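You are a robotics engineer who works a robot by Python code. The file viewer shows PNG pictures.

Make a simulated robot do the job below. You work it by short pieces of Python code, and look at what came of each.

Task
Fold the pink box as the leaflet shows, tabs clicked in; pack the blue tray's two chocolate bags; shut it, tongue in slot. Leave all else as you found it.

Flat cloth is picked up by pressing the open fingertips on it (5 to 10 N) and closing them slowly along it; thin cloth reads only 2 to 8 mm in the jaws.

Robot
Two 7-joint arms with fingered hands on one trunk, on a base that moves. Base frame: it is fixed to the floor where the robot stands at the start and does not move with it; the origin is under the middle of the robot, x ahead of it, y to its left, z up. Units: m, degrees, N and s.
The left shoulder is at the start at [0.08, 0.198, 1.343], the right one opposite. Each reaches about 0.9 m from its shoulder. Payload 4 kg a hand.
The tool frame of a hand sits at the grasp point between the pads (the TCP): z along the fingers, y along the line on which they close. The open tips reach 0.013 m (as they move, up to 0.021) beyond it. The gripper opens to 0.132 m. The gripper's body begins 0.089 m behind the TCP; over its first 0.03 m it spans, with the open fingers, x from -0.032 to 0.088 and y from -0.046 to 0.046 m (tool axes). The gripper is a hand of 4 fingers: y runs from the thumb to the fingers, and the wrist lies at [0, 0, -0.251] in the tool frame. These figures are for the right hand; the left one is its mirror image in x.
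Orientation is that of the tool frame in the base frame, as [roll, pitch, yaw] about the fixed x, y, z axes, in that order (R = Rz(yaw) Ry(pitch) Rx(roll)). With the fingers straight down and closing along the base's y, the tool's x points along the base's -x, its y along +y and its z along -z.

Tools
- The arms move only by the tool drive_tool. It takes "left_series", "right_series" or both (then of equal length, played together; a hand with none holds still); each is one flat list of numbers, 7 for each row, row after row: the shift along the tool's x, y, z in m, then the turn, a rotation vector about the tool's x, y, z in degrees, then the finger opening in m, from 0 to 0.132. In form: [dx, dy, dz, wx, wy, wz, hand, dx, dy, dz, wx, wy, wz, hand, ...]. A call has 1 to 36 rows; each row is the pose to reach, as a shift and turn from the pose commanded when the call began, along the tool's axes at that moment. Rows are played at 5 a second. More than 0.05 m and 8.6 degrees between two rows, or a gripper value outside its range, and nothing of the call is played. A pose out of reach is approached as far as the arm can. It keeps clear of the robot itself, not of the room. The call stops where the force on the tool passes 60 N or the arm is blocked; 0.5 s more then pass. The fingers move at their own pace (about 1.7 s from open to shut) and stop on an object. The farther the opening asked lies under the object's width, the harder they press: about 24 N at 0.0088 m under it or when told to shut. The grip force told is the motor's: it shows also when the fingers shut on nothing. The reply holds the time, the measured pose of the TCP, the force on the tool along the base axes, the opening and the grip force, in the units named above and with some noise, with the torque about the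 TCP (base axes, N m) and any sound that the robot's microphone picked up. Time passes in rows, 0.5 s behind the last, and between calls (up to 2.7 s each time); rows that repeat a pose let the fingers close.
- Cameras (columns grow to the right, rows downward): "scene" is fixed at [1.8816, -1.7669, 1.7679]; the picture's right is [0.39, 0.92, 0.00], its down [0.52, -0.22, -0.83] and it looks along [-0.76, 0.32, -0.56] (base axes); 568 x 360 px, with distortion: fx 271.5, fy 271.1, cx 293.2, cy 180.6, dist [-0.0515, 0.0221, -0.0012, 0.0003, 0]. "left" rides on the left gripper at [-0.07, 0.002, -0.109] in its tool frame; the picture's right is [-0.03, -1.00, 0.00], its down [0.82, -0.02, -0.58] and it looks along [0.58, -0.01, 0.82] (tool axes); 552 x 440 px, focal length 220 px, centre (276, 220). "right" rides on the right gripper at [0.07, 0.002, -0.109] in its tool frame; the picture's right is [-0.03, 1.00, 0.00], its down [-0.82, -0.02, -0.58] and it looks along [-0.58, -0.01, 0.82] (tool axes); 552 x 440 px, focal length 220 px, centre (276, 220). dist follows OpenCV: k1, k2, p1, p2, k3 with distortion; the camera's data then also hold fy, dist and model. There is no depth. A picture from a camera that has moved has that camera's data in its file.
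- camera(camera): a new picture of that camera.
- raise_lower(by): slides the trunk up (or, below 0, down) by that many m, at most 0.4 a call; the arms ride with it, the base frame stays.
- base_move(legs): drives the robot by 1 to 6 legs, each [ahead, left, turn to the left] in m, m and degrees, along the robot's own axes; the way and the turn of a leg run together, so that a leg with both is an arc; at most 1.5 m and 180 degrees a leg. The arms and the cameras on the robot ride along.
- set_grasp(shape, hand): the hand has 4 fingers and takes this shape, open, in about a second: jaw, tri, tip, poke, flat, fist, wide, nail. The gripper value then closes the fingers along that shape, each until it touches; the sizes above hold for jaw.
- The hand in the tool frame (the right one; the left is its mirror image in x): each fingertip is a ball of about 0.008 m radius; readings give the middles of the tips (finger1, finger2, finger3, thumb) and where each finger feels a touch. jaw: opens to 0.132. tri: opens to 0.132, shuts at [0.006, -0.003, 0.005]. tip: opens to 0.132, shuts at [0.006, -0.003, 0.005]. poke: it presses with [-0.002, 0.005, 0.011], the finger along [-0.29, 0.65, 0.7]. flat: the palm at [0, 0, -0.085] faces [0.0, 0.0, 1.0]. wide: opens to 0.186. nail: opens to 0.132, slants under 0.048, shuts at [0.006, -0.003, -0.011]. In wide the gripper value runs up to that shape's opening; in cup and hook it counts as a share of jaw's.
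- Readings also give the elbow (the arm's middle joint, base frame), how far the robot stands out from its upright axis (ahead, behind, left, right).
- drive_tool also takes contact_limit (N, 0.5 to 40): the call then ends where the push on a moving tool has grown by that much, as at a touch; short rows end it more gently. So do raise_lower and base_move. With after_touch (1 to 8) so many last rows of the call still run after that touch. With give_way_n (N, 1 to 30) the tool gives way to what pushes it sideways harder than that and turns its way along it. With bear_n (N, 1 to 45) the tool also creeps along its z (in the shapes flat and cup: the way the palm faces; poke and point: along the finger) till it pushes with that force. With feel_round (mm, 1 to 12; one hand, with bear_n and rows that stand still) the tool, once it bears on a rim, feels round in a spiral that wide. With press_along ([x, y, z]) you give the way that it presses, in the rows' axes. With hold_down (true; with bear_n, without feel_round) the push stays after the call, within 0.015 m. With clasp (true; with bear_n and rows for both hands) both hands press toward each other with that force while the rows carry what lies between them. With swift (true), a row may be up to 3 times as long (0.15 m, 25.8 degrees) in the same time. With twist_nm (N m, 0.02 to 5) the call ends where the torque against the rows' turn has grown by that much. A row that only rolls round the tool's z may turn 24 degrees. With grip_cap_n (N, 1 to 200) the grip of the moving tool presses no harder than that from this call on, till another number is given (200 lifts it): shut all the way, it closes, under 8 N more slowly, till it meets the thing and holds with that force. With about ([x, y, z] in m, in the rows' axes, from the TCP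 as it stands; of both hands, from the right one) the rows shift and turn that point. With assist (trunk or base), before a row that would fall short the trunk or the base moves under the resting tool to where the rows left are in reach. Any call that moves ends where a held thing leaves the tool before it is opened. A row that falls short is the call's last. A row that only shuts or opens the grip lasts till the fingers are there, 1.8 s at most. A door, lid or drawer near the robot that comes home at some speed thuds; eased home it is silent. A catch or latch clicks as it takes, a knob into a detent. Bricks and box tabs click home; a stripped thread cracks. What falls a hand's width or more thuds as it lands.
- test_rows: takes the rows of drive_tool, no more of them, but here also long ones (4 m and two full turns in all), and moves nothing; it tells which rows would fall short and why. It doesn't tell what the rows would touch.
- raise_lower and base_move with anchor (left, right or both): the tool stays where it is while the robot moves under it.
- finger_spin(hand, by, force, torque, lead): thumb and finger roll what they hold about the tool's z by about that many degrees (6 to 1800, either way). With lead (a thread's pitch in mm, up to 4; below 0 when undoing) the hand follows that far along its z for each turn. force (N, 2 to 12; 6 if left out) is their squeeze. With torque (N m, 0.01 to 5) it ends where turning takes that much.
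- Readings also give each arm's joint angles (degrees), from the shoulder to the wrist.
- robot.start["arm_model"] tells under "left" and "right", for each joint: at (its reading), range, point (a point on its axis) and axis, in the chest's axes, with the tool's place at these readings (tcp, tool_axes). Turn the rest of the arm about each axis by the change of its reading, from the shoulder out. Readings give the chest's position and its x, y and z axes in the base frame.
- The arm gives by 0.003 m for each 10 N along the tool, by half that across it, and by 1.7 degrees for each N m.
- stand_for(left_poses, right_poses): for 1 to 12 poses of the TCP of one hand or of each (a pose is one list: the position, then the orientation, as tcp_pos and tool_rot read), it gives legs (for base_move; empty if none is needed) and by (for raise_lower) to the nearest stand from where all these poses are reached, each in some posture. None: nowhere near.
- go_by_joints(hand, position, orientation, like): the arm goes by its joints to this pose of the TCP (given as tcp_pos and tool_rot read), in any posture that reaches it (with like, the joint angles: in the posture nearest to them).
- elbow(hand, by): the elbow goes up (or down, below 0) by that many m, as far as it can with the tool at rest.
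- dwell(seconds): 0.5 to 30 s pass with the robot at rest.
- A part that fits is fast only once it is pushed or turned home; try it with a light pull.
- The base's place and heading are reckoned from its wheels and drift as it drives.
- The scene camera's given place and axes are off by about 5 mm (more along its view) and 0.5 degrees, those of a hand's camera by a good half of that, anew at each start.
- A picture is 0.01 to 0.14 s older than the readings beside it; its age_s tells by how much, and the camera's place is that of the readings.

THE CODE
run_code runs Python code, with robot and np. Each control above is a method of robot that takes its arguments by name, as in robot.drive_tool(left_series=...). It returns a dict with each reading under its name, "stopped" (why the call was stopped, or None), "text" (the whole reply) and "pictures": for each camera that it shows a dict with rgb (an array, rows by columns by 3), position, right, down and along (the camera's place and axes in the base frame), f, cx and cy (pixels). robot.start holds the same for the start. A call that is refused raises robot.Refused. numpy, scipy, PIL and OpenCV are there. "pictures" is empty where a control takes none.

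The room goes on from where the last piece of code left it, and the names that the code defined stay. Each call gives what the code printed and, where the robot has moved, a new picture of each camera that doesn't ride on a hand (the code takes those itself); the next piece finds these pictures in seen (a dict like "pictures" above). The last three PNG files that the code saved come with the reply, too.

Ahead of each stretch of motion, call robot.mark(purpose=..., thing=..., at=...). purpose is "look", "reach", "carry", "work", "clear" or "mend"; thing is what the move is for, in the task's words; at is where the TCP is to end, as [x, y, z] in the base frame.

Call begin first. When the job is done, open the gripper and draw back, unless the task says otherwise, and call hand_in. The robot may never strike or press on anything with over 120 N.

Request:
begin()

```text
The code runs in /workdir/runs/start0.
clock: 0.0
left_tcp_pos: [0.3836, 0.0642, 0.9991]
left_tool_rot: [-180.0, -0.1, -180.0]
left_force: [1.5, 0.8, -1.0]
left_wrist_torque: [0.0, -0.02, 0.01]
left_width: 0.1321
left_finger_force: 0.1
left_shape: jaw
left_fingertips: [[-0.018, 0.0743, 0.005], [0.0178, 0.0735, 0.0052], [0.0178, -0.0746, 0.006], [-0.0179, -0.0734, 0.0058]]
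left_joint angles: [-23.8, -41.0, 92.3, 66.6, 106.3, 163.3, -139.9]
left_elbow: [0.121, 0.1808, 1.1378]
right_tcp_pos: [0.4071, -0.3384, 0.9217]
right_tool_rot: [-179.9, 0.0, -180.0]
right_force: [1.2, 0.0, 0.8]
right_wrist_torque: [-0.02, -0.01, -0.01]
right_width: 0.1318
right_finger_force: 0.0
right_shape: jaw
right_fingertips: [[0.0188, 0.074, 0.0058], [-0.0176, 0.073, 0.0056], [-0.0174, -0.0746, 0.0046], [0.0171, -0.0739, 0.0047]]
right_joint angles: [23.2, -19.8, 54.0, 83.1, 108.7, 160.8, -4.4]
right_elbow: [0.1434, -0.2257, 1.0631]
trunk travel left (down, up): [-0.752, 0.088]
robot x, y, heading: [0.0018, 0.0009, 0.0]
stands out: [0.478, 0.275, 0.316, 0.421]
chest position: [0.0028, -0.002, 1.3428]
chest axes: [[1.0, 0.0, -0.0013], [0.0, 1.0, 0.0005], [0.0013, -0.0005, 1.0]]
at 0 s; pictures: scene
```

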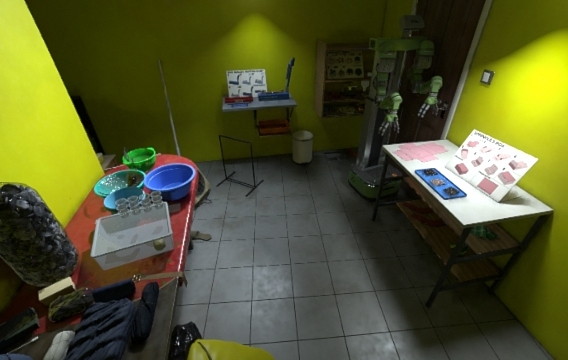

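```python
from PIL import Image
import cv2, json
print(robot.start.keys())
print(robot.start["text"] if "text" in robot.start else "")
print(robot.start["arm_model"])
def save(p,name,scale=1,crop=None):
    im=Image.fromarray(p['rgb'])
    if crop: im=im.crop(crop)
    if scale!=1: im=im.resize((int(im.width*scale),int(im.height*scale)),Image.LANCZOS)
    im.save(name)
P={}
for c in ['scene','left','right']:
    r=robot.camera(camera=c)
    P[c]=r['pictures'][c]
    print({k:v for k,v in P[c].items() if k!='rgb'})
save(P['scene'],'s.png',5,(360,110,568,260))
save(P['left'],'l.png',2)
save(P['right'],'r.png',2)
```

```text
dict_keys(['stopped', 'text', 'clock', 'left_tcp_pos', 'left_tool_rot', 'left_force', 'left_wrist_torque', 'left_width', 'left_finger_force', 'left_shape', 'left_fingertips', 'left_joint angles', 'left_elbow', 'right_tcp_pos', 'right_tool_rot', 'right_force', 'right_wrist_torque', 'right_width', 'right_finger_force', 'right_shape', 'right_fingertips', 'right_joint angles', 'right_elbow', 'trunk travel left (down, up)', 'robot x, y, heading', 'stands out', 'chest position', 'chest axes', 'pictures', 'arm_model'])
clock: 0.0
left_tcp_pos: [0.3836, 0.0642, 0.9991]
left_tool_rot: [-180.0, -0.1, -180.0]
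left_force: [1.5, 0.8, -1.0]
left_wrist_torque: [0.0, -0.02, 0.01]
left_width: 0.1321
left_finger_force: 0.1
left_shape: jaw
left_fingertips: [[-0.018, 0.0743, 0.005], [0.0178, 0.0735, 0.0052], [0.0178, -0.0746, 0.006], [-0.0179, -0.0734, 0.0058]]
left_joint angles: [-23.8, -41.0, 92.3, 66.6, 106.3, 163.3, -139.9]
left_elbow: [0.121, 0.1808, 1.1378]
right_tcp_pos: [0.4071, -0.3384, 0.9217]
right_tool_rot: [-179.9, 0.0, -180.0]
right_force: [1.2, 0.0, 0.8]
right_wrist_torque: [-0.02, -0.01, -0.01]
right_width: 0.1318
right_finger_force: 0.0
right_shape: jaw
right_fingertips: [[0.0188, 0.074, 0.0058], [-0.0176, 0.073, 0.0056], [-0.0174, -0.0746, 0.0046], [0.0171, -0.0739, 0.0047]]
right_joint angles: [23.2, -19.8, 54.0, 83.1, 108.7, 160.8, -4.4]
right_elbow: [0.1434, -0.2257, 1.0631]
trunk travel left (down, up): [-0.752, 0.088]
robot x, y, heading: [0.0018, 0.0009, 0.0]
stands out: [0.478, 0.275, 0.316, 0.421]
chest position: [0.0028, -0.002, 1.3428]
chest axes: [[1.0, 0.0, -0.0013], [0.0, 1.0, 0.0005], [0.0013, -0.0005, 1.0]]
{'left': {'at': [-23.79, -41.0, 92.29, 66.64, 106.34, 163.31, -139.86], 'range': [[-107.0, 107.0], [-66.0, 124.0], [-26.0, 95.0], [2.0, 147.0], [-164.0, 164.0], [-164.0, 164.0], [-172.0, 172.0]], 'point': [[0.0781, 0.1983, 0.1002], [0.0782, 0.1982, 0.0001], [-0.0225, 0.2426, -0.1268], [0.1182, 0.1806, -0.2035], [0.2125, 0.139, -0.1894], [0.3801, 0.0651, -0.092], [0.3803, 0.0651, -0.162]], 'axis': [[-0.0013, 0.0005, 1.0], [-0.4034, -0.915, -0.0001], [-0.4034, -0.915, -0.0001], [-0.4034, -0.915, -0.0001], [-0.8078, 0.3562, -0.4697], [-0.6629, 0.5584, 0.4987], [-0.0018, 0.0005, 1.0]], 'slides': [False, False, False, False, False, False, False], 'tcp': [0.3806, 0.065, -0.3433], 'tool_axes': [[-1.0, 0.0, -0.0018], [-0.0001, 1.0, -0.0005], [0.0018, -0.0005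, -1.0]]}, 'right': {'at': [23.17, -19.76, 53.99, 83.08, 108.73, 160.78, -4.43], 'range': [[-107.0, 107.0], [-66.0, 124.0], [-26.0, 95.0], [2.0, 147.0], [-164.0, 164.0], [-164.0, 164.0], [-172.0, 172.0]], 'point': [[0.0781, -0.1968, 0.1004], [0.0782, -0.1968, 0.0003], [0.0262, -0.1746, -0.1578], [0.1406, -0.2235, -0.2762], [0.2355, -0.2641, -0.2633], [0.4049, -0.3366, -0.1678], [0.4051, -0.3366, -0.2378]], 'axis': [[0.0013, -0.0005, -1.0], [-0.3934, -0.9194, 0.0], [-0.3934, -0.9194, 0.0], [-0.3934, -0.9194, 0.0], [0.8163, -0.3493, 0.46], [0.8645, -0.0674, -0.498], [0.0024, -0.0004, -1.0]], 'slides': [False, False, False, False, False, False, False], 'tcp': [0.4055, -0.3367, -0.4192], 'tool_axes': [[-1.0, 0.0004, -0.0024], [0.0004, 1.0, -0.0004], [0.0024, -0.0004, -1.0]]}}
{'position': array([ 1.8816, -1.7669,  1.7679]), 'right': array([0.3924, 0.9198, 0.    ]), 'down': array([ 0.5173, -0.2207, -0.8269]), 'along': array([-0.7606,  0.3245, -0.5624]), 'f': 271.5, 'cx': 293.2, 'cy': 180.6, 'fy': 271.1, 'dist': array([-0.0515,  0.0221, -0.0012,  0.0003,  0.    ]), 'model': 'radial', 'age_s': 0.03}
{'position': array([0.4533, 0.0668, 1.107 ]), 'right': array([ 0.0248, -0.9997, -0.0018]), 'down': array([-0.8158, -0.0212,  0.5778]), 'along': array([-0.5778, -0.0129, -0.8161]), 'f': 219.5, 'cx': 276.0, 'cy': 220.0, 'age_s': 0.03}
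{'position': array([ 0.3394, -0.3346,  1.032 ]), 'right': array([0.0255, 0.9997, 0.0017]), 'down': array([ 0.8172, -0.0217,  0.5759]), 'along': array([ 0.5758, -0.0133, -0.8175]), 'f': 219.5, 'cx': 276.0, 'cy': 220.0, 'age_s': 0.04}
at 0 s; pictures: s.png, l.png, r.png
```

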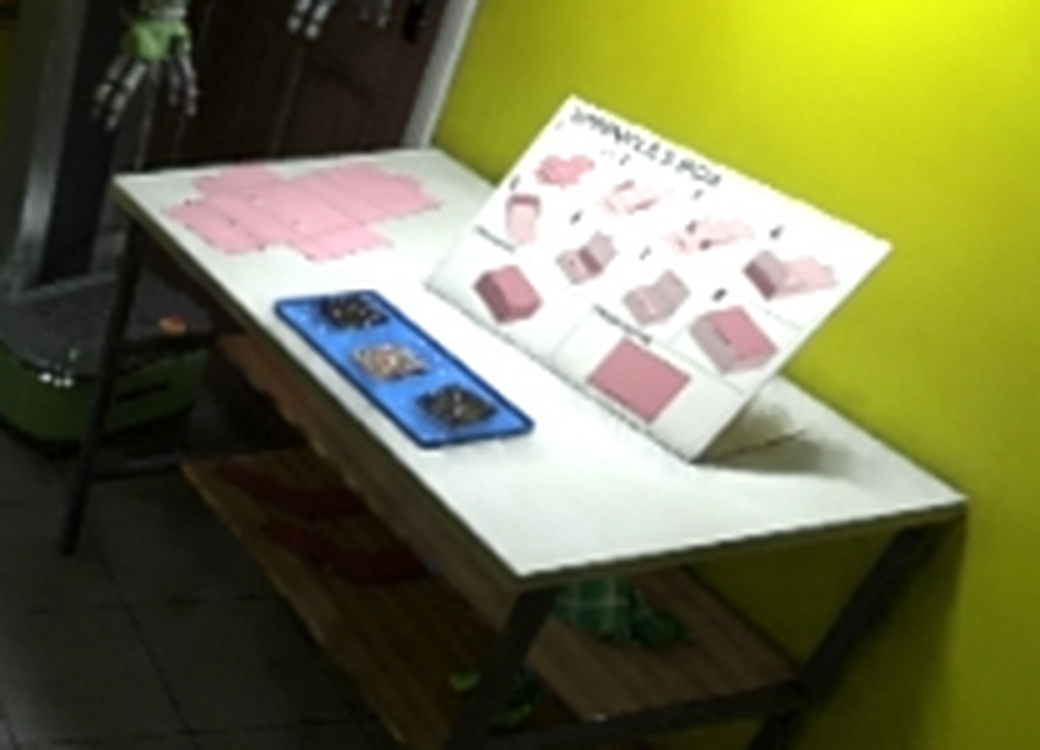

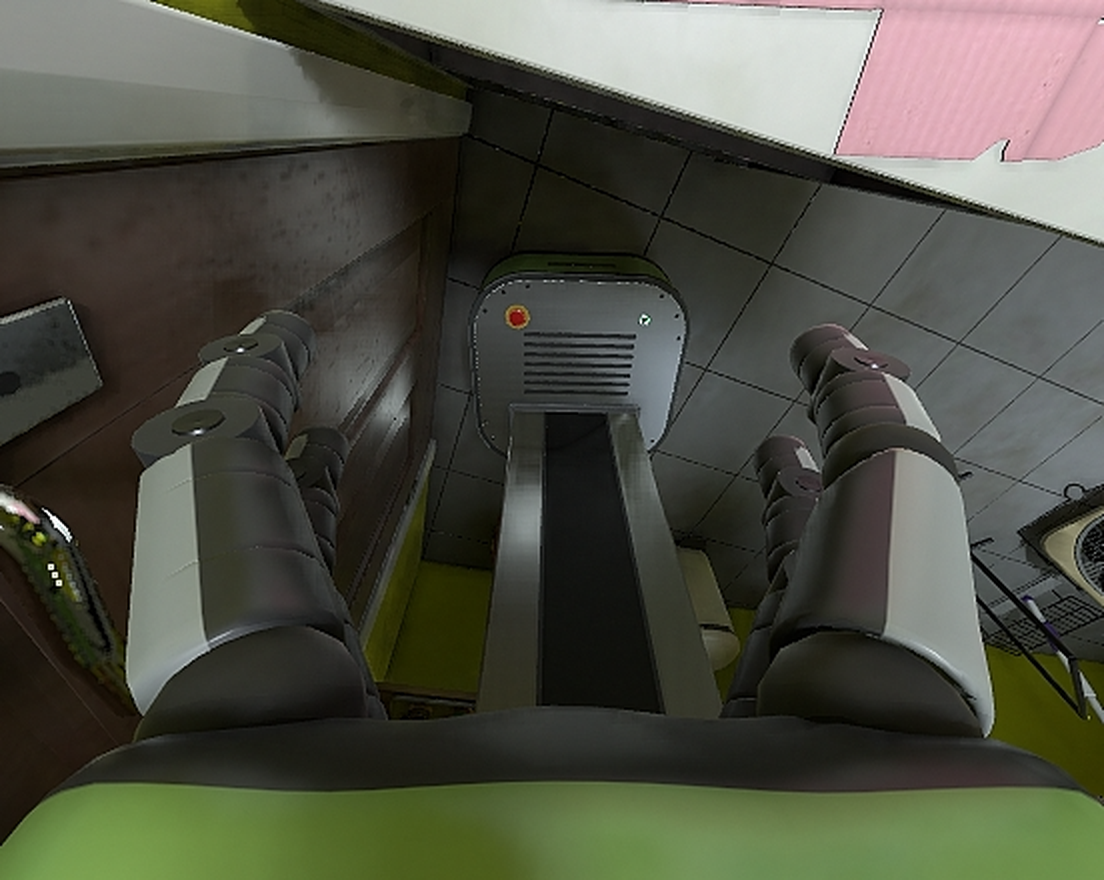

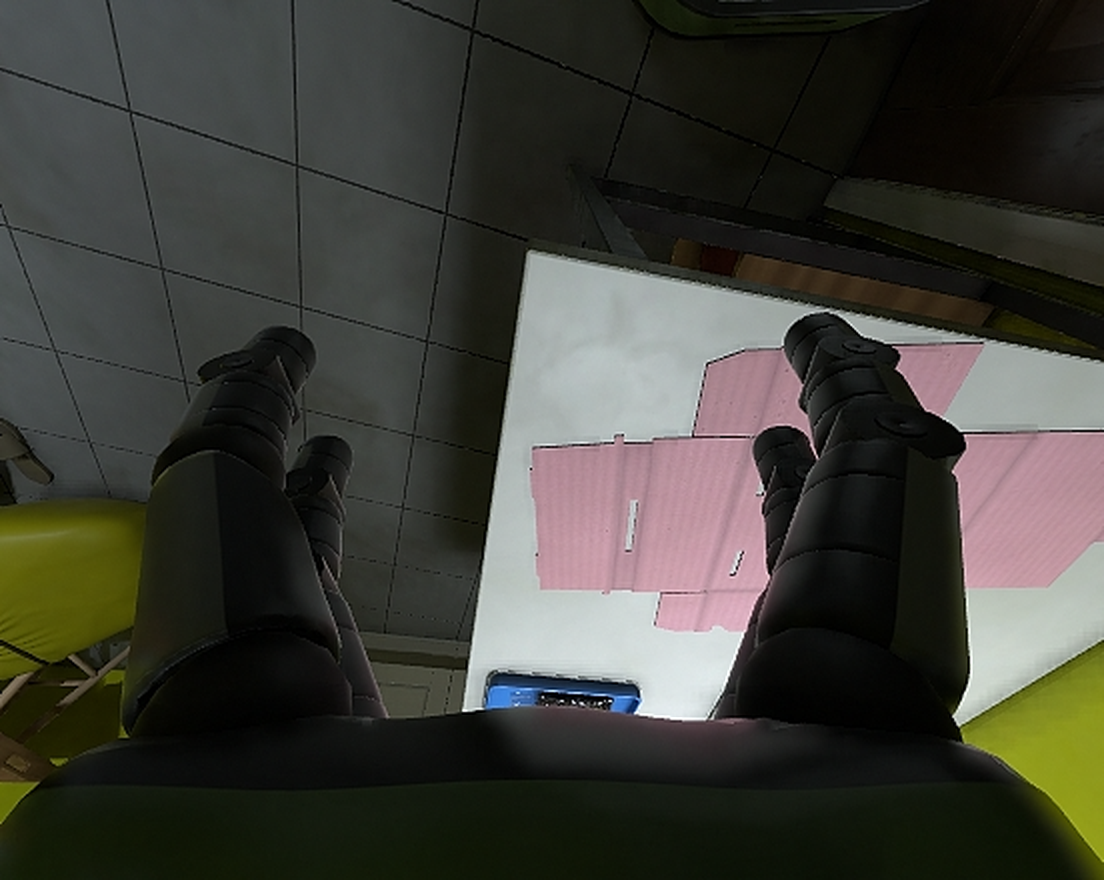

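```python
from scipy.spatial.transform import Rotation as Rot
np.set_printoptions(precision=4,suppress=True,linewidth=160)
def ray(p,u,v):
    if 'dist' in p:
        K=np.array([[p['f'],0,p['cx']],[0,p['fy'],p['cy']],[0,0,1]])
        x,y=cv2.undistortPoints(np.array([[[u,v]]],float),K,np.array(p['dist'],float))[0,0]
    else:
        x,y=(u-p['cx'])/p['f'],(v-p['cy'])/p['f']
    d=x*np.array(p['right'])+y*np.array(p['down'])+np.array(p['along'])
    return np.array(p['position']),d/np.linalg.norm(d)
def onz(p,u,v,z):
    o,d=ray(p,u,v); return o+d*(z-o[2])/d[2]
def tri(*obs):
    A=np.zeros((3,3));b=np.zeros(3);rs=[]
    for p,u,v in obs:
        o,d=ray(p,u,v);M=np.eye(3)-np.outer(d,d);A+=M;b+=M@o;rs.append((o,M))
    X=np.linalg.solve(A,b)
    return X,[float(np.linalg.norm(M@(X-o))) for o,M in rs]
def proj(p,X):
    X=np.atleast_2d(X)-np.array(p['position'])
    c=np.stack([X@np.array(p['right']),X@np.array(p['down']),X@np.array(p['along'])],1)
    x,y=c[:,0]/c[:,2],c[:,1]/c[:,2]
    if 'dist' in p:
        k1,k2,p1,p2,k3=p['dist'];r2=x*x+y*y;g=1+k1*r2+k2*r2*r2+k3*r2**3
        x,y=x*g+2*p1*x*y+p2*(r2+2*x*x),y*g+p1*(r2+2*y*y)+2*p2*x*y
        return np.stack([p['f']*x+p['cx'],p['fy']*y+p['cy']],1)
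    return np.stack([p['f']*x+p['cx'],p['f']*y+p['cy']],1)
print(tri((P['scene'],382.5,145.3),(P['right'],264,125.5)))
print(tri((P['left'],419,77),(P['right'],491,172)))
for z in [0.74,0.76,0.78]:
    print(z,[onz(P['scene'],360+u/5,110+v/5,z) for u,v in [(113,178),(437,150),(966,498),(521,577)]])
# average several scene pictures
ims=[robot.camera(camera='scene')['pictures']['scene']['rgb'].astype(float) for i in range(8)]
S=dict(P['scene']);S['rgb']=np.mean(ims,0).astype(np.uint8)
save(S,'s.png',11,(435,120,545,210))
save(S,'s2.png',2.5)
```

```text
(array([ 0.3858, -0.3516,  0.7934]), [0.005166879326055892, 0.005166879326055952])
(array([ 0.444 , -0.0984,  0.8026]), [0.0017388813091983367, 0.0017388813091982287])
0.74 [array([ 0.3059, -0.2817,  0.74  ]), array([0.4403, 0.3218, 0.74  ]), array([1.3851, 0.1283, 0.74  ]), array([ 1.2645, -0.4824,  0.74  ])]
0.76 [array([ 0.3365, -0.3106,  0.76  ]), array([0.4683, 0.2811, 0.76  ]), array([1.3948, 0.0914, 0.76  ]), array([ 1.2765, -0.5074,  0.76  ])]
0.78 [array([ 0.3672, -0.3395,  0.78  ]), array([0.4964, 0.2405, 0.78  ]), array([1.4045, 0.0546, 0.78  ]), array([ 1.2885, -0.5324,  0.78  ])]
at 0 s; pictures: s.png, s2.png
```

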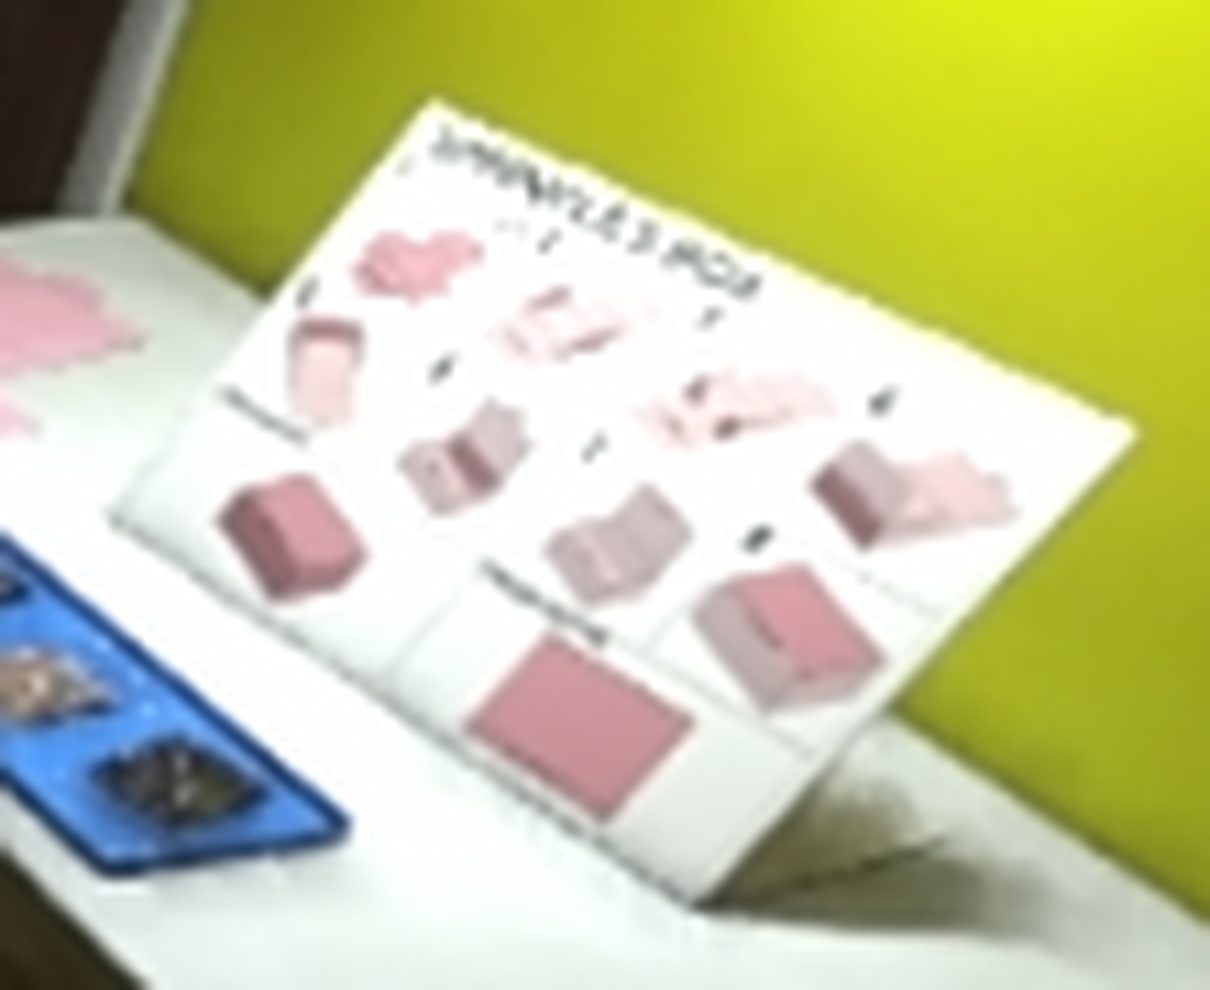

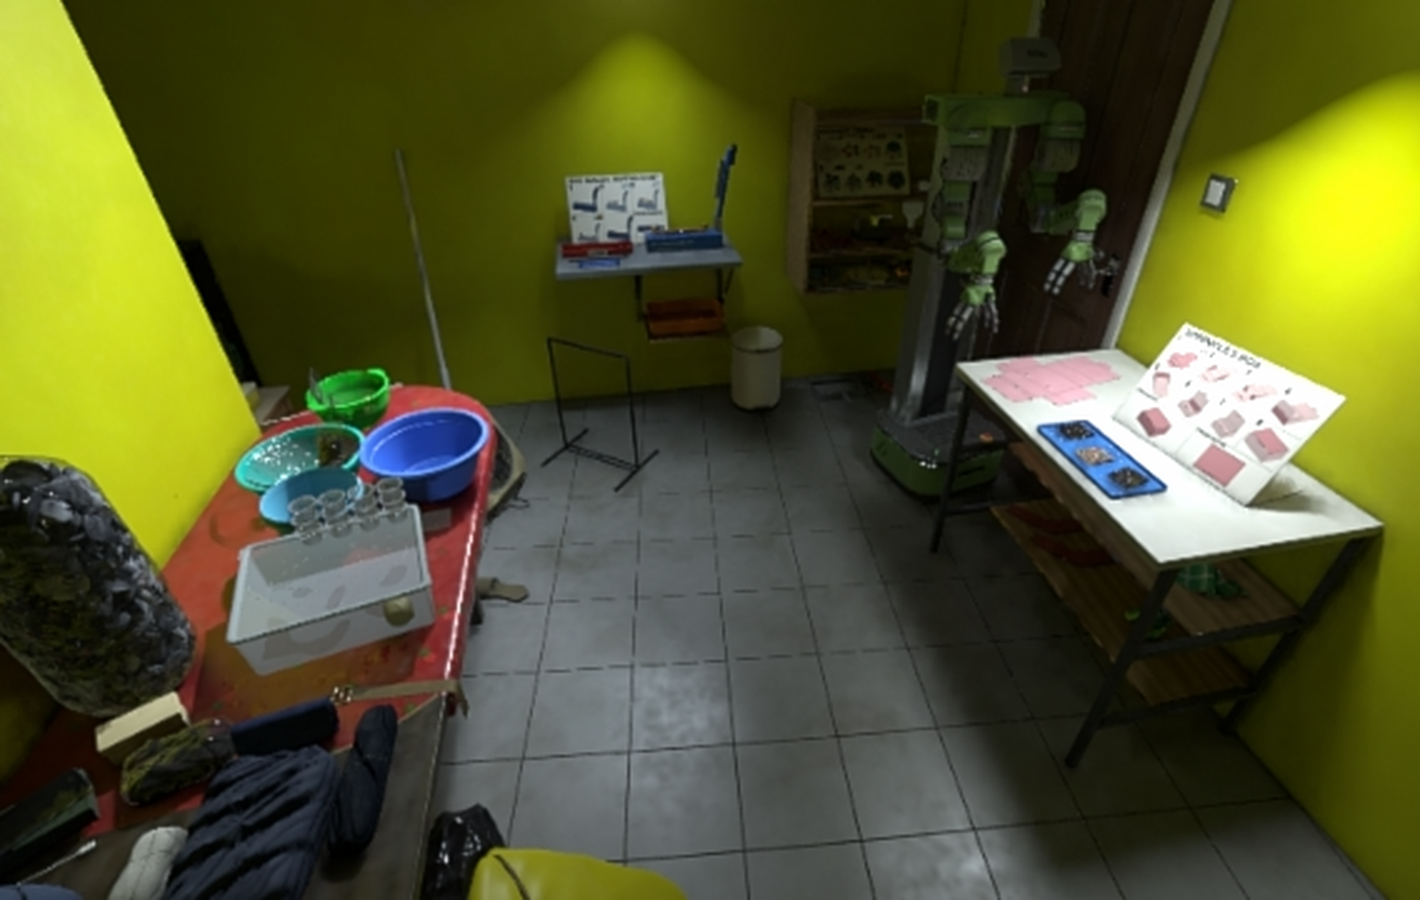

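```python
def rect(p,org,ex,ey,xr,yr,res=0.001):
    xs=np.arange(xr[0],xr[1],res);ys=np.arange(yr[1],yr[0],-res)
    X,Y=np.meshgrid(xs,ys)
    pts=np.array(org)+X[...,None]*np.array(ex)+Y[...,None]*np.array(ey)
    uv=proj(p,pts.reshape(-1,3)).reshape(*X.shape,2).astype(np.float32)
    dep=(pts-np.array(p['position']))@np.array(p['along'])
    uv[dep<=0.005]=-10
    return cv2.remap(p['rgb'],uv[...,0],uv[...,1],cv2.INTER_CUBIC)
def grid(im,xr,yr,res,step=0.05):
    im=im.copy()
    for x in np.arange(np.ceil(xr[0]/step)*step,xr[1],step):
        u=int(round((x-xr[0])/res));cv2.line(im,(u,0),(u,10),(255,0,0),1);cv2.putText(im,'%.2f'%x,(u-14,22),0,0.38,(255,60,0),1)
        for y in np.arange(np.ceil(yr[0]/step)*step,yr[1],step):
            v=int(round((yr[1]-y)/res));cv2.circle(im,(u,v),1,(0,0,255),-1)
    for y in np.arange(np.ceil(yr[0]/step)*step,yr[1],step):
        v=int(round((yr[1]-y)/res));cv2.putText(im,'%.2f'%y,(2,v+4),0,0.38,(255,60,0),1)
    return im
cs=[onz(P['scene'],360+u/5,110+v/5,0.8) for u,v in [(113,178),(437,150),(966,498),(521,577)]]
print(cs, np.degrees(np.arctan2(*(cs[3]-cs[0])[[1,0]])))
xr=(0.3,1.5);yr=(-0.65,0.3)
Image.fromarray(grid(rect(S,[0,0,0.8],[1,0,0],[0,1,0],xr,yr,0.001),xr,yr,0.001,0.1)).save('a.png')
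xr=(0.3,0.9);yr=(-0.45,0.2)
Image.fromarray(np.hstack([grid(rect(P[c],[0,0,0.8],[1,0,0],[0,1,0],xr,yr,0.0008),xr,yr,0.0008) for c in ['left','right']])).save('b.png')
```

```text
[array([ 0.3978, -0.3684,  0.8   ]), array([0.5244, 0.1999, 0.8   ]), array([1.4141, 0.0177, 0.8   ]), array([ 1.3005, -0.5574,  0.8   ])] -11.82971174117951
at 0 s; pictures: a.png, b.png
```

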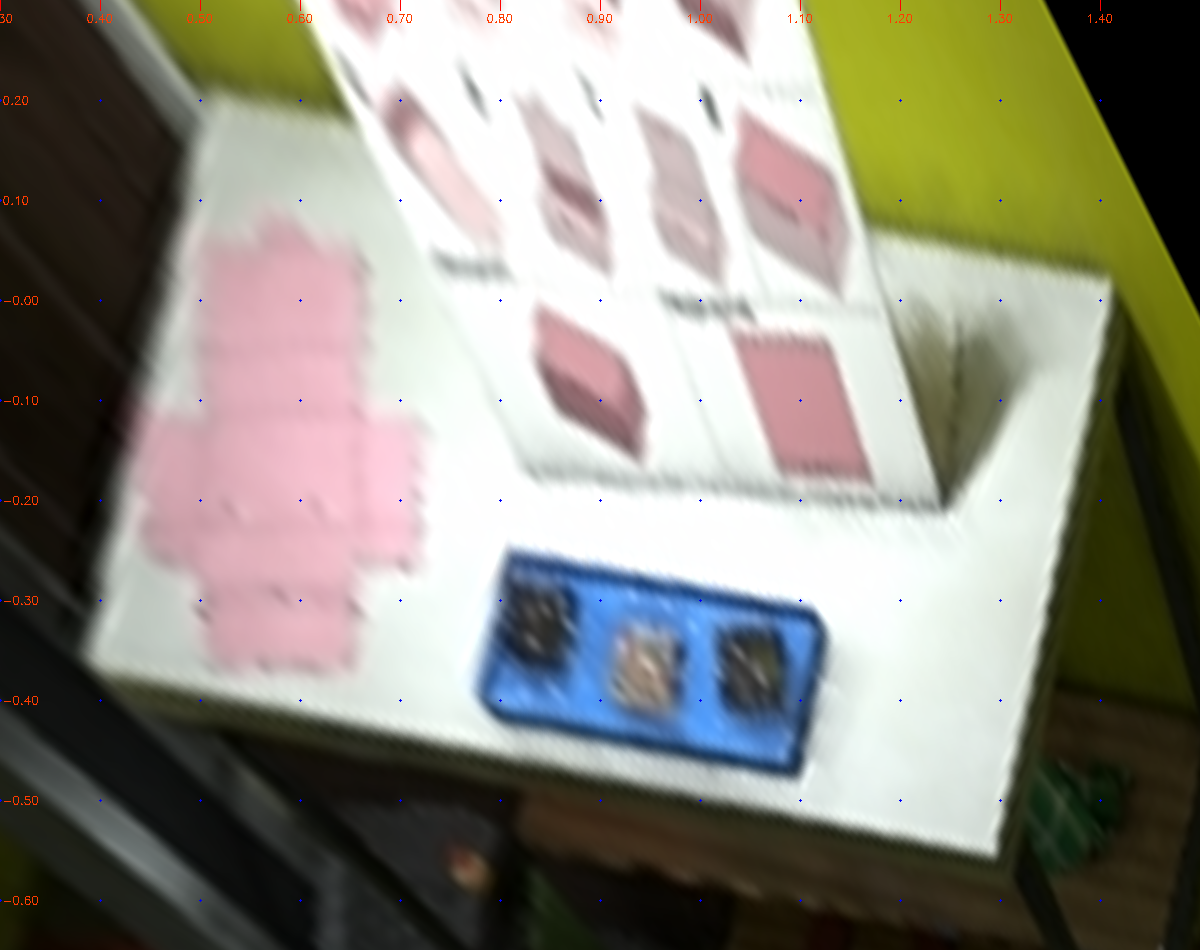

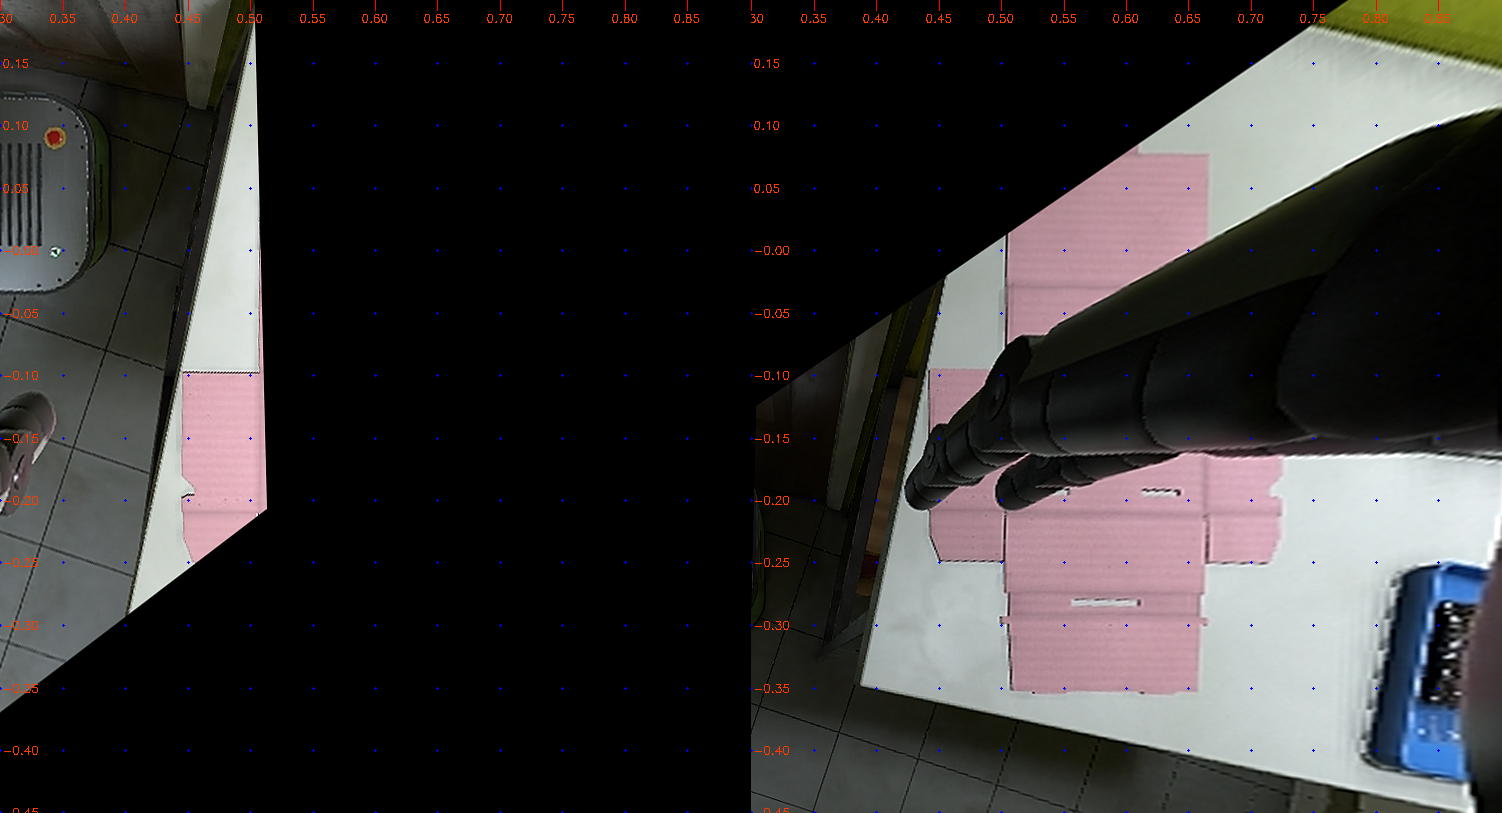

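```python
for n,(u,v) in dict(rack1=(617,490),rack2=(657,452),bin=(757,410),leg1=(934,550),leg2=(1072,765),sandal=(528,594),redleg=(478,622),basefr=(930,497),baserr=(872,455),basefl=(1000,470)).items():
    print(n,onz(S,u/2.5,v/2.5,0.0))
for n,(u,v) in dict(red1=(490,415),red2=(462,680)).items():
    print(n,onz(S,u/2.5,v/2.5,0.75))
r=robot.stand_for(left_poses=[[0.5,-0.15,0.82,180,0,-90]],right_poses=[[1.05,-0.37,0.82,180,0,-90],[0.66,-0.15,0.82,180,0,-90]])
print(r['text'])
r=robot.stand_for(right_poses=[[1.25,-0.37,0.82,180,0,-90]])
print(r['text'])
save(P['right'],'r.png',4,(250,150,552,340))
save(P['left'],'l.png',6,(380,0,552,110))
```

```text
rack1 [-0.434 -1.319  0.   ]
rack2 [-0.6435 -1.0721  0.    ]
bin [-0.8074 -0.4869  0.    ]
leg1 [ 0.4119 -0.3024  0.    ]
leg2 [ 1.2957 -0.4892 -0.    ]
sandal [ 0.0354 -1.7721  0.    ]
redleg [ 0.102  -1.9522 -0.    ]
basefr [ 0.1336 -0.1149 -0.    ]
baserr [-0.2315 -0.1695  0.    ]
basefl [0.0971 0.2957 0.    ]
red1 [ 0.0531 -1.7572  0.75  ]
red2 [ 0.9876 -1.9156  0.75  ]
legs: [[0.375, -0.6, 0.0], [0.0, 0.0, 60.0]]
by: -0.2
legs: [[0.75, -0.525, 0.0], [0.0, 0.0, 30.0]]
by: 0.0
at 0 s; pictures: scene, r.png, l.png
```

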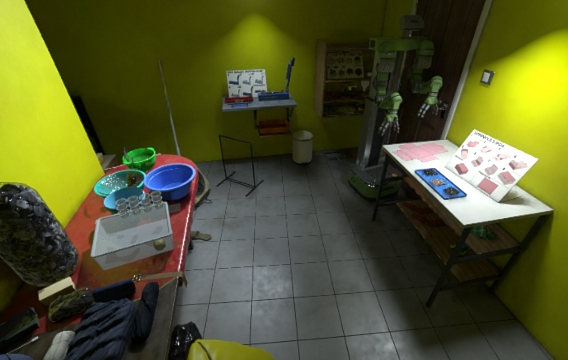

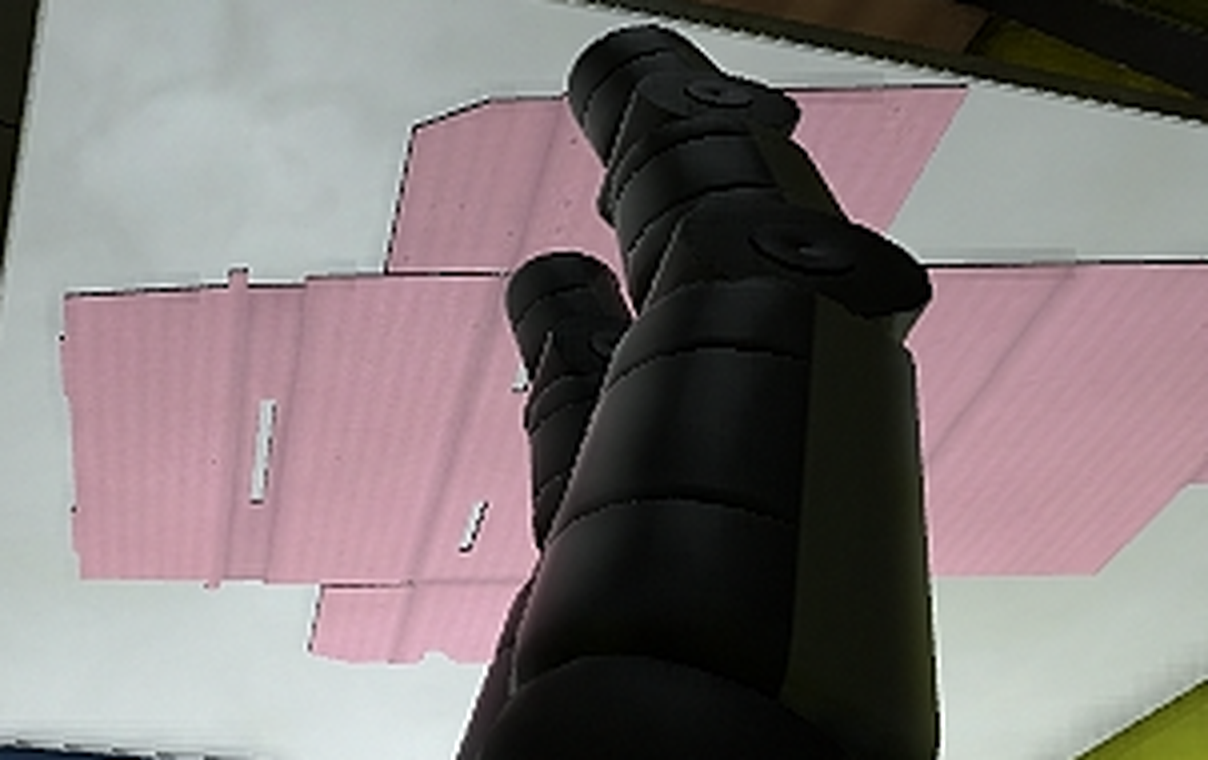

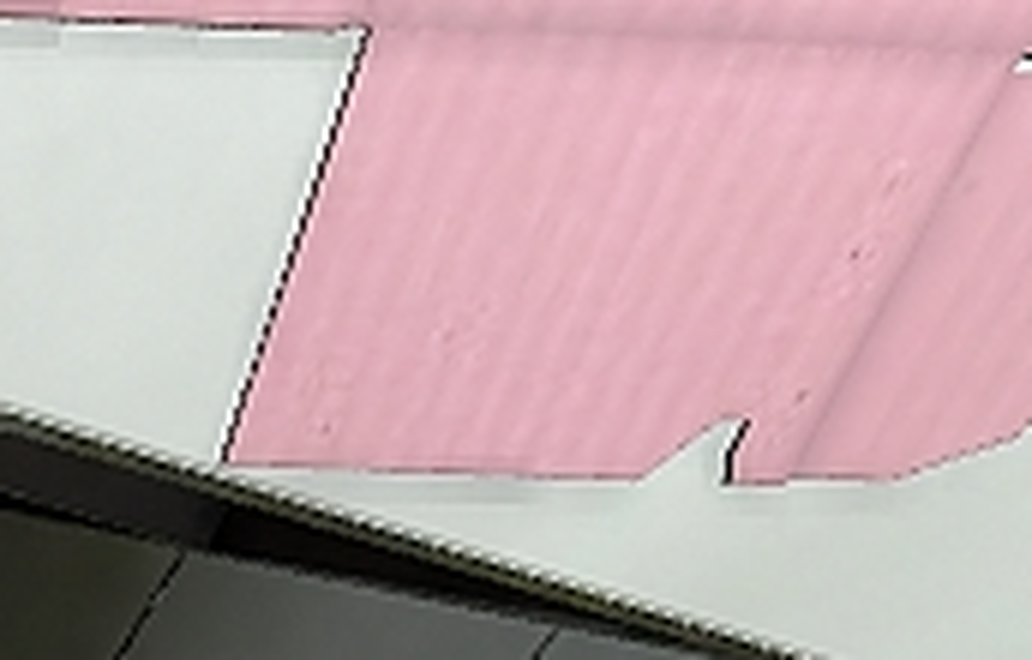

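```python
robot.mark(purpose="reach",thing="pink box",at=[0.92,-0.35,0.92])
r=robot.base_move(legs=[[0,-0.28,0],[0.0825,-0.8365,90]])
print(r['text'])
ST=r
def cam(c,n=1):
    ps=[robot.camera(camera=c)['pictures'][c] for i in range(n)]
    p=dict(ps[-1])
    if n>1:
        p['rgb']=np.mean([q['rgb'].astype(float) for q in ps],0).round().astype(np.uint8)
        for k in ['position','right','down','along']: p[k]=np.mean([q[k] for q in ps],0)
    return p
L1=cam('left',3);R1=cam('right',3)
save(L1,'l.png',2);save(R1,'r.png',2)
```

```text
clock: 6.8
left_tcp_pos: [0.503, -0.3733, 0.9987]
left_tool_rot: [-180.0, -0.1, -89.9]
left_force: [-0.6, -0.3, -0.9]
left_wrist_torque: [0.01, 0.0, -0.02]
left_width: 0.1321
left_finger_force: 0.1
left_shape: jaw
left_fingertips: [[-0.018, 0.0743, 0.005], [0.0178, 0.0735, 0.0052], [0.0178, -0.0746, 0.006], [-0.0179, -0.0734, 0.0058]]
left_joint angles: [-23.8, -41.0, 92.4, 66.5, 106.3, 163.3, -139.9]
left_elbow: [0.3898, -0.6376, 1.1389]
right_tcp_pos: [0.9046, -0.3464, 0.9222]
right_tool_rot: [-180.0, 0.0, -89.7]
right_force: [0.2, -0.1, -0.6]
right_wrist_torque: [0.02, 0.0, -0.01]
right_width: 0.1318
right_finger_force: 0.0
right_shape: jaw
right_fingertips: [[0.0188, 0.074, 0.0058], [-0.0176, 0.073, 0.0056], [-0.0174, -0.0746, 0.0046], [0.0171, -0.0739, 0.0047]]
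right_joint angles: [23.2, -19.8, 54.2, 82.9, 108.6, 160.9, -4.6]
right_elbow: [0.7947, -0.6149, 1.0685]
trunk travel left (down, up): [-0.752, 0.088]
robot x, y, heading: [0.5697, -0.7571, 90.2]
stands out: [0.478, 0.275, 0.317, 0.42]
chest position: [0.569, -0.7554, 1.3434]
chest axes: [[-0.004, 1.0, -0.001], [-1.0, -0.004, -0.0004], [-0.0004, 0.001, 1.0]]
cut short: leg 2
at 7 s; pictures: scene, l.png, r.png
```

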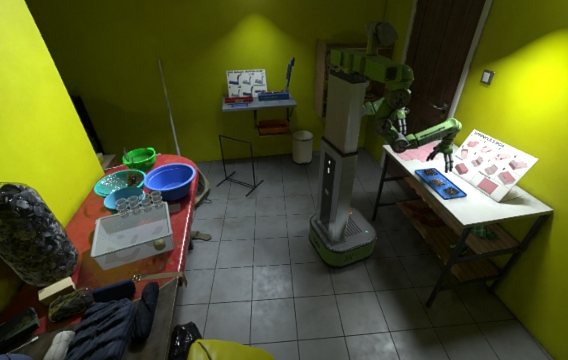

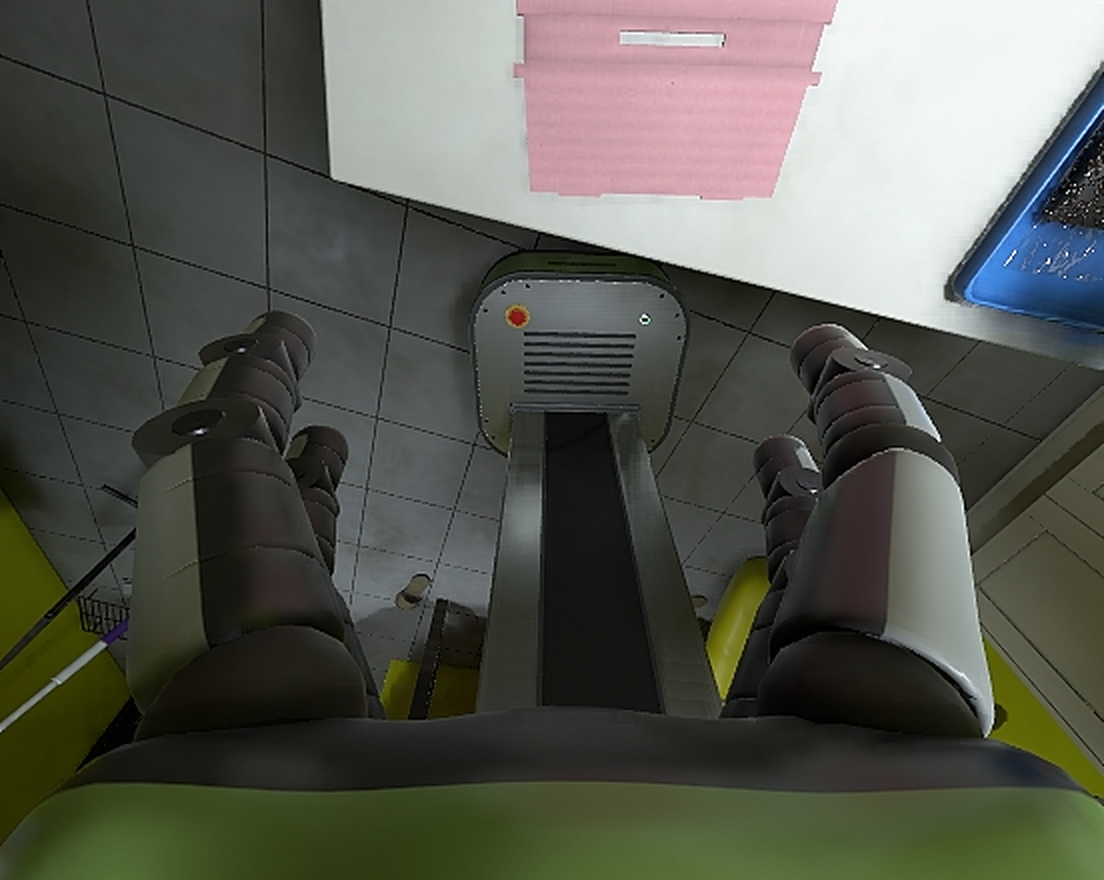

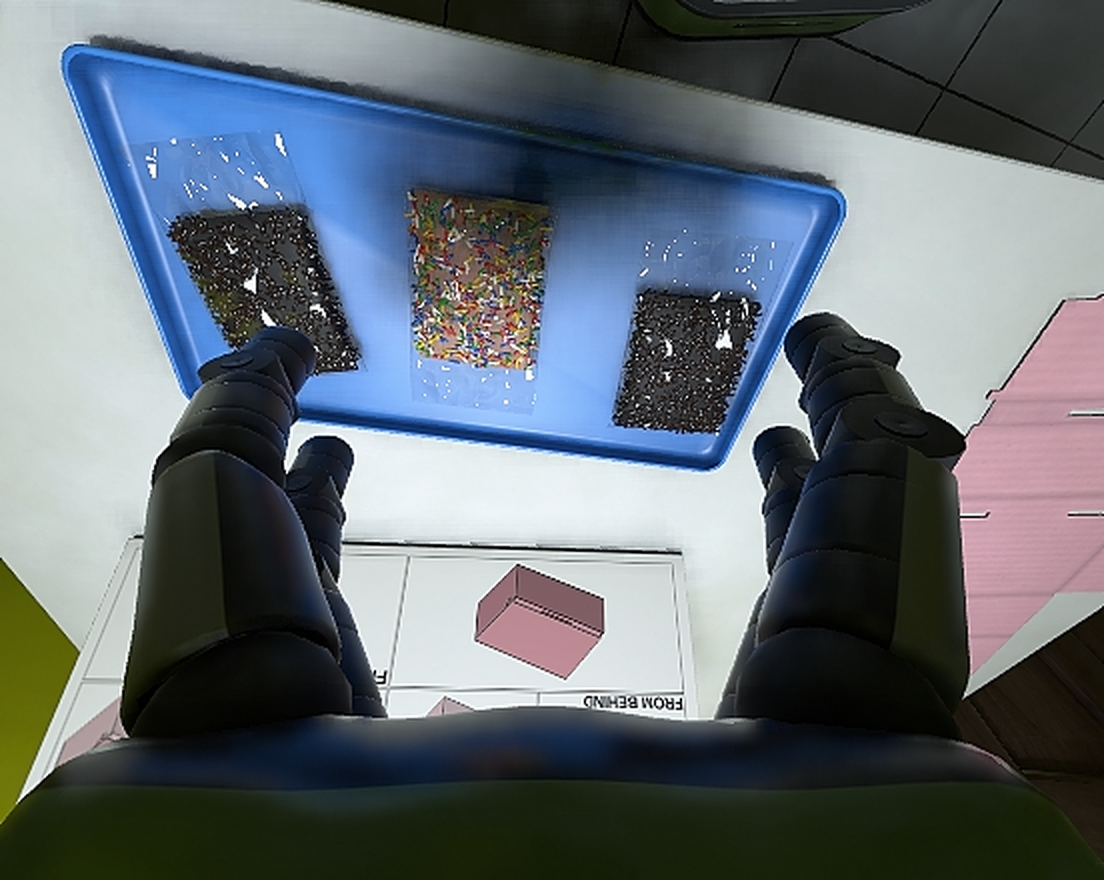

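```python
print('corner',onz(L1,165.5,89.5,0.797))
print('leaf bottom',onz(R1,341,274.5,0.797),onz(R1,67,268.5,0.797))
print('scene leaf bottom',onz(S,435+110/11,120+515/11,0.797),onz(S,435+695/11,120+905/11,0.797))
b0=onz(S,435+110/11,120+515/11,0.797);b1=onz(S,435+695/11,120+905/11,0.797);e=(b1-b0)/np.linalg.norm(b1-b0)
for b,(u,v) in [(b0,(433,98)),(b1,(1140,432))]:
    o,d=ray(S,435+u/11,120+v/11);t=(b-o)@e/(d@e);print('top',o+t*d)
def RM(rpy): return Rot.from_euler('xyz',rpy,degrees=True).as_matrix()
def RPY(R): return Rot.from_matrix(R).as_euler('xyz',degrees=True)
def rv(axis,deg): 
    a=np.array(axis,float);return Rot.from_rotvec(a/np.linalg.norm(a)*np.radians(deg)).as_matrix()
def meas(h,r=None):
    r=r or ST
    return np.array(r[h+'_tcp_pos']),RM(r[h+'_tool_rot'])
CMD={h:[*meas(h),0.132] for h in ['left','right']}
def resync(h):
    CMD[h][0],CMD[h][1]=meas(h)
def interp(a,b,n):
    out=[];w=Rot.from_matrix(b[1]@a[1].T).as_rotvec()
    for i in range(1,n+1):
        s=i/n
        out.append((a[0]+(np.array(b[0])-a[0])*s,Rot.from_rotvec(w*s).as_matrix()@a[1],a[2]+(b[2]-a[2])*s))
    return out
def nsteps(a,b,step,dstep):
    return max(1,int(np.ceil(np.linalg.norm(np.array(b[0])-a[0])/step-1e-6)),int(np.ceil(np.degrees(Rot.from_matrix(b[1]@a[1].T).magnitude())/dstep-1e-6)))
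def path(h,wps,step=0.035,dstep=7.5,start=None):
    a=tuple(start or CMD[h]);out=[]
    for w in wps:
        b=(np.array(w[0] if w[0] is not None else a[0],float),w[1] if w[1] is not None else a[1],w[2] if w[2] is not None else a[2])
        n=w[3] if len(w)>3 else nsteps(a,b,step,dstep)
        out+=interp(a,b,n);a=b
    return out
def rows(h,ps):
    p0,R0,_=CMD[h];o=[]
    for p,R,g in ps:
        o+=list(R0.T@(p-p0))+list(Rot.from_matrix(R0.T@R).as_rotvec(degrees=True))+[float(g)]
    return [float(round(x,5)) for x in o]
def ser(left,right):
    n=max(len(left or []),len(right or []));kw={}
    for h,ps in (('left',left),('right',right)):
        if ps: kw[h+'_series']=rows(h,list(ps)+[ps[-1]]*(n-len(ps)))
    return kw
def brief(r,hands=('left','right')):
    skip=('joint angles','elbow','trunk travel','robot x','stands out','chest','_shape','fingertips')
    for l in r['text'].split('\n'):
        if any(s in l.split(':')[0] for s in skip): continue
        if any(l.startswith(h+'_') for h in ('left','right') if h not in hands): continue
        print(l)
def drive(left=None,right=None,quiet=False,**kw):
    global ST
    r=robot.drive_tool(**ser(left,right),**kw);ST=r
    for h,ps in (('left',left),('right',right)):
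        if ps:
            CMD[h]=[ps[-1][0].copy(),ps[-1][1].copy(),ps[-1][2]]
            if r['stopped'] or 'bear_n' in kw or 'give_way_n' in kw or np.linalg.norm(meas(h)[0]-CMD[h][0])>0.008:
                resync(h);print('resync',h)
    if not quiet: brief(r)
    return r
def test(left=None,right=None):
    r=robot.test_rows(**ser(left,right));print(r['text'])
xr=(0.35,1.2);yr=(-0.55,0.0)
Image.fromarray(grid(rect(R1,[0,0,0.8],[1,0,0],[0,1,0],xr,yr,0.0006),xr,yr,0.0006)).save('a.png')
xr=(0.35,0.85);yr=(-0.45,-0.2)
Image.fromarray(grid(rect(L1,[0,0,0.797],[1,0,0],[0,1,0],xr,yr,0.0004),xr,yr,0.0004)).save('b.png')
```

```text
corner [ 0.3658 -0.3325  0.797 ]
leaf bottom [ 0.8046 -0.1391  0.797 ] [ 1.2344 -0.1626  0.797 ]
scene leaf bottom [ 0.8276 -0.1667  0.797 ] [ 1.243  -0.2016  0.797 ]
top [ 0.8396 -0.0246  1.0624]
top [ 1.2555 -0.0534  1.0571]
at 7 s; pictures: a.png, b.png
```

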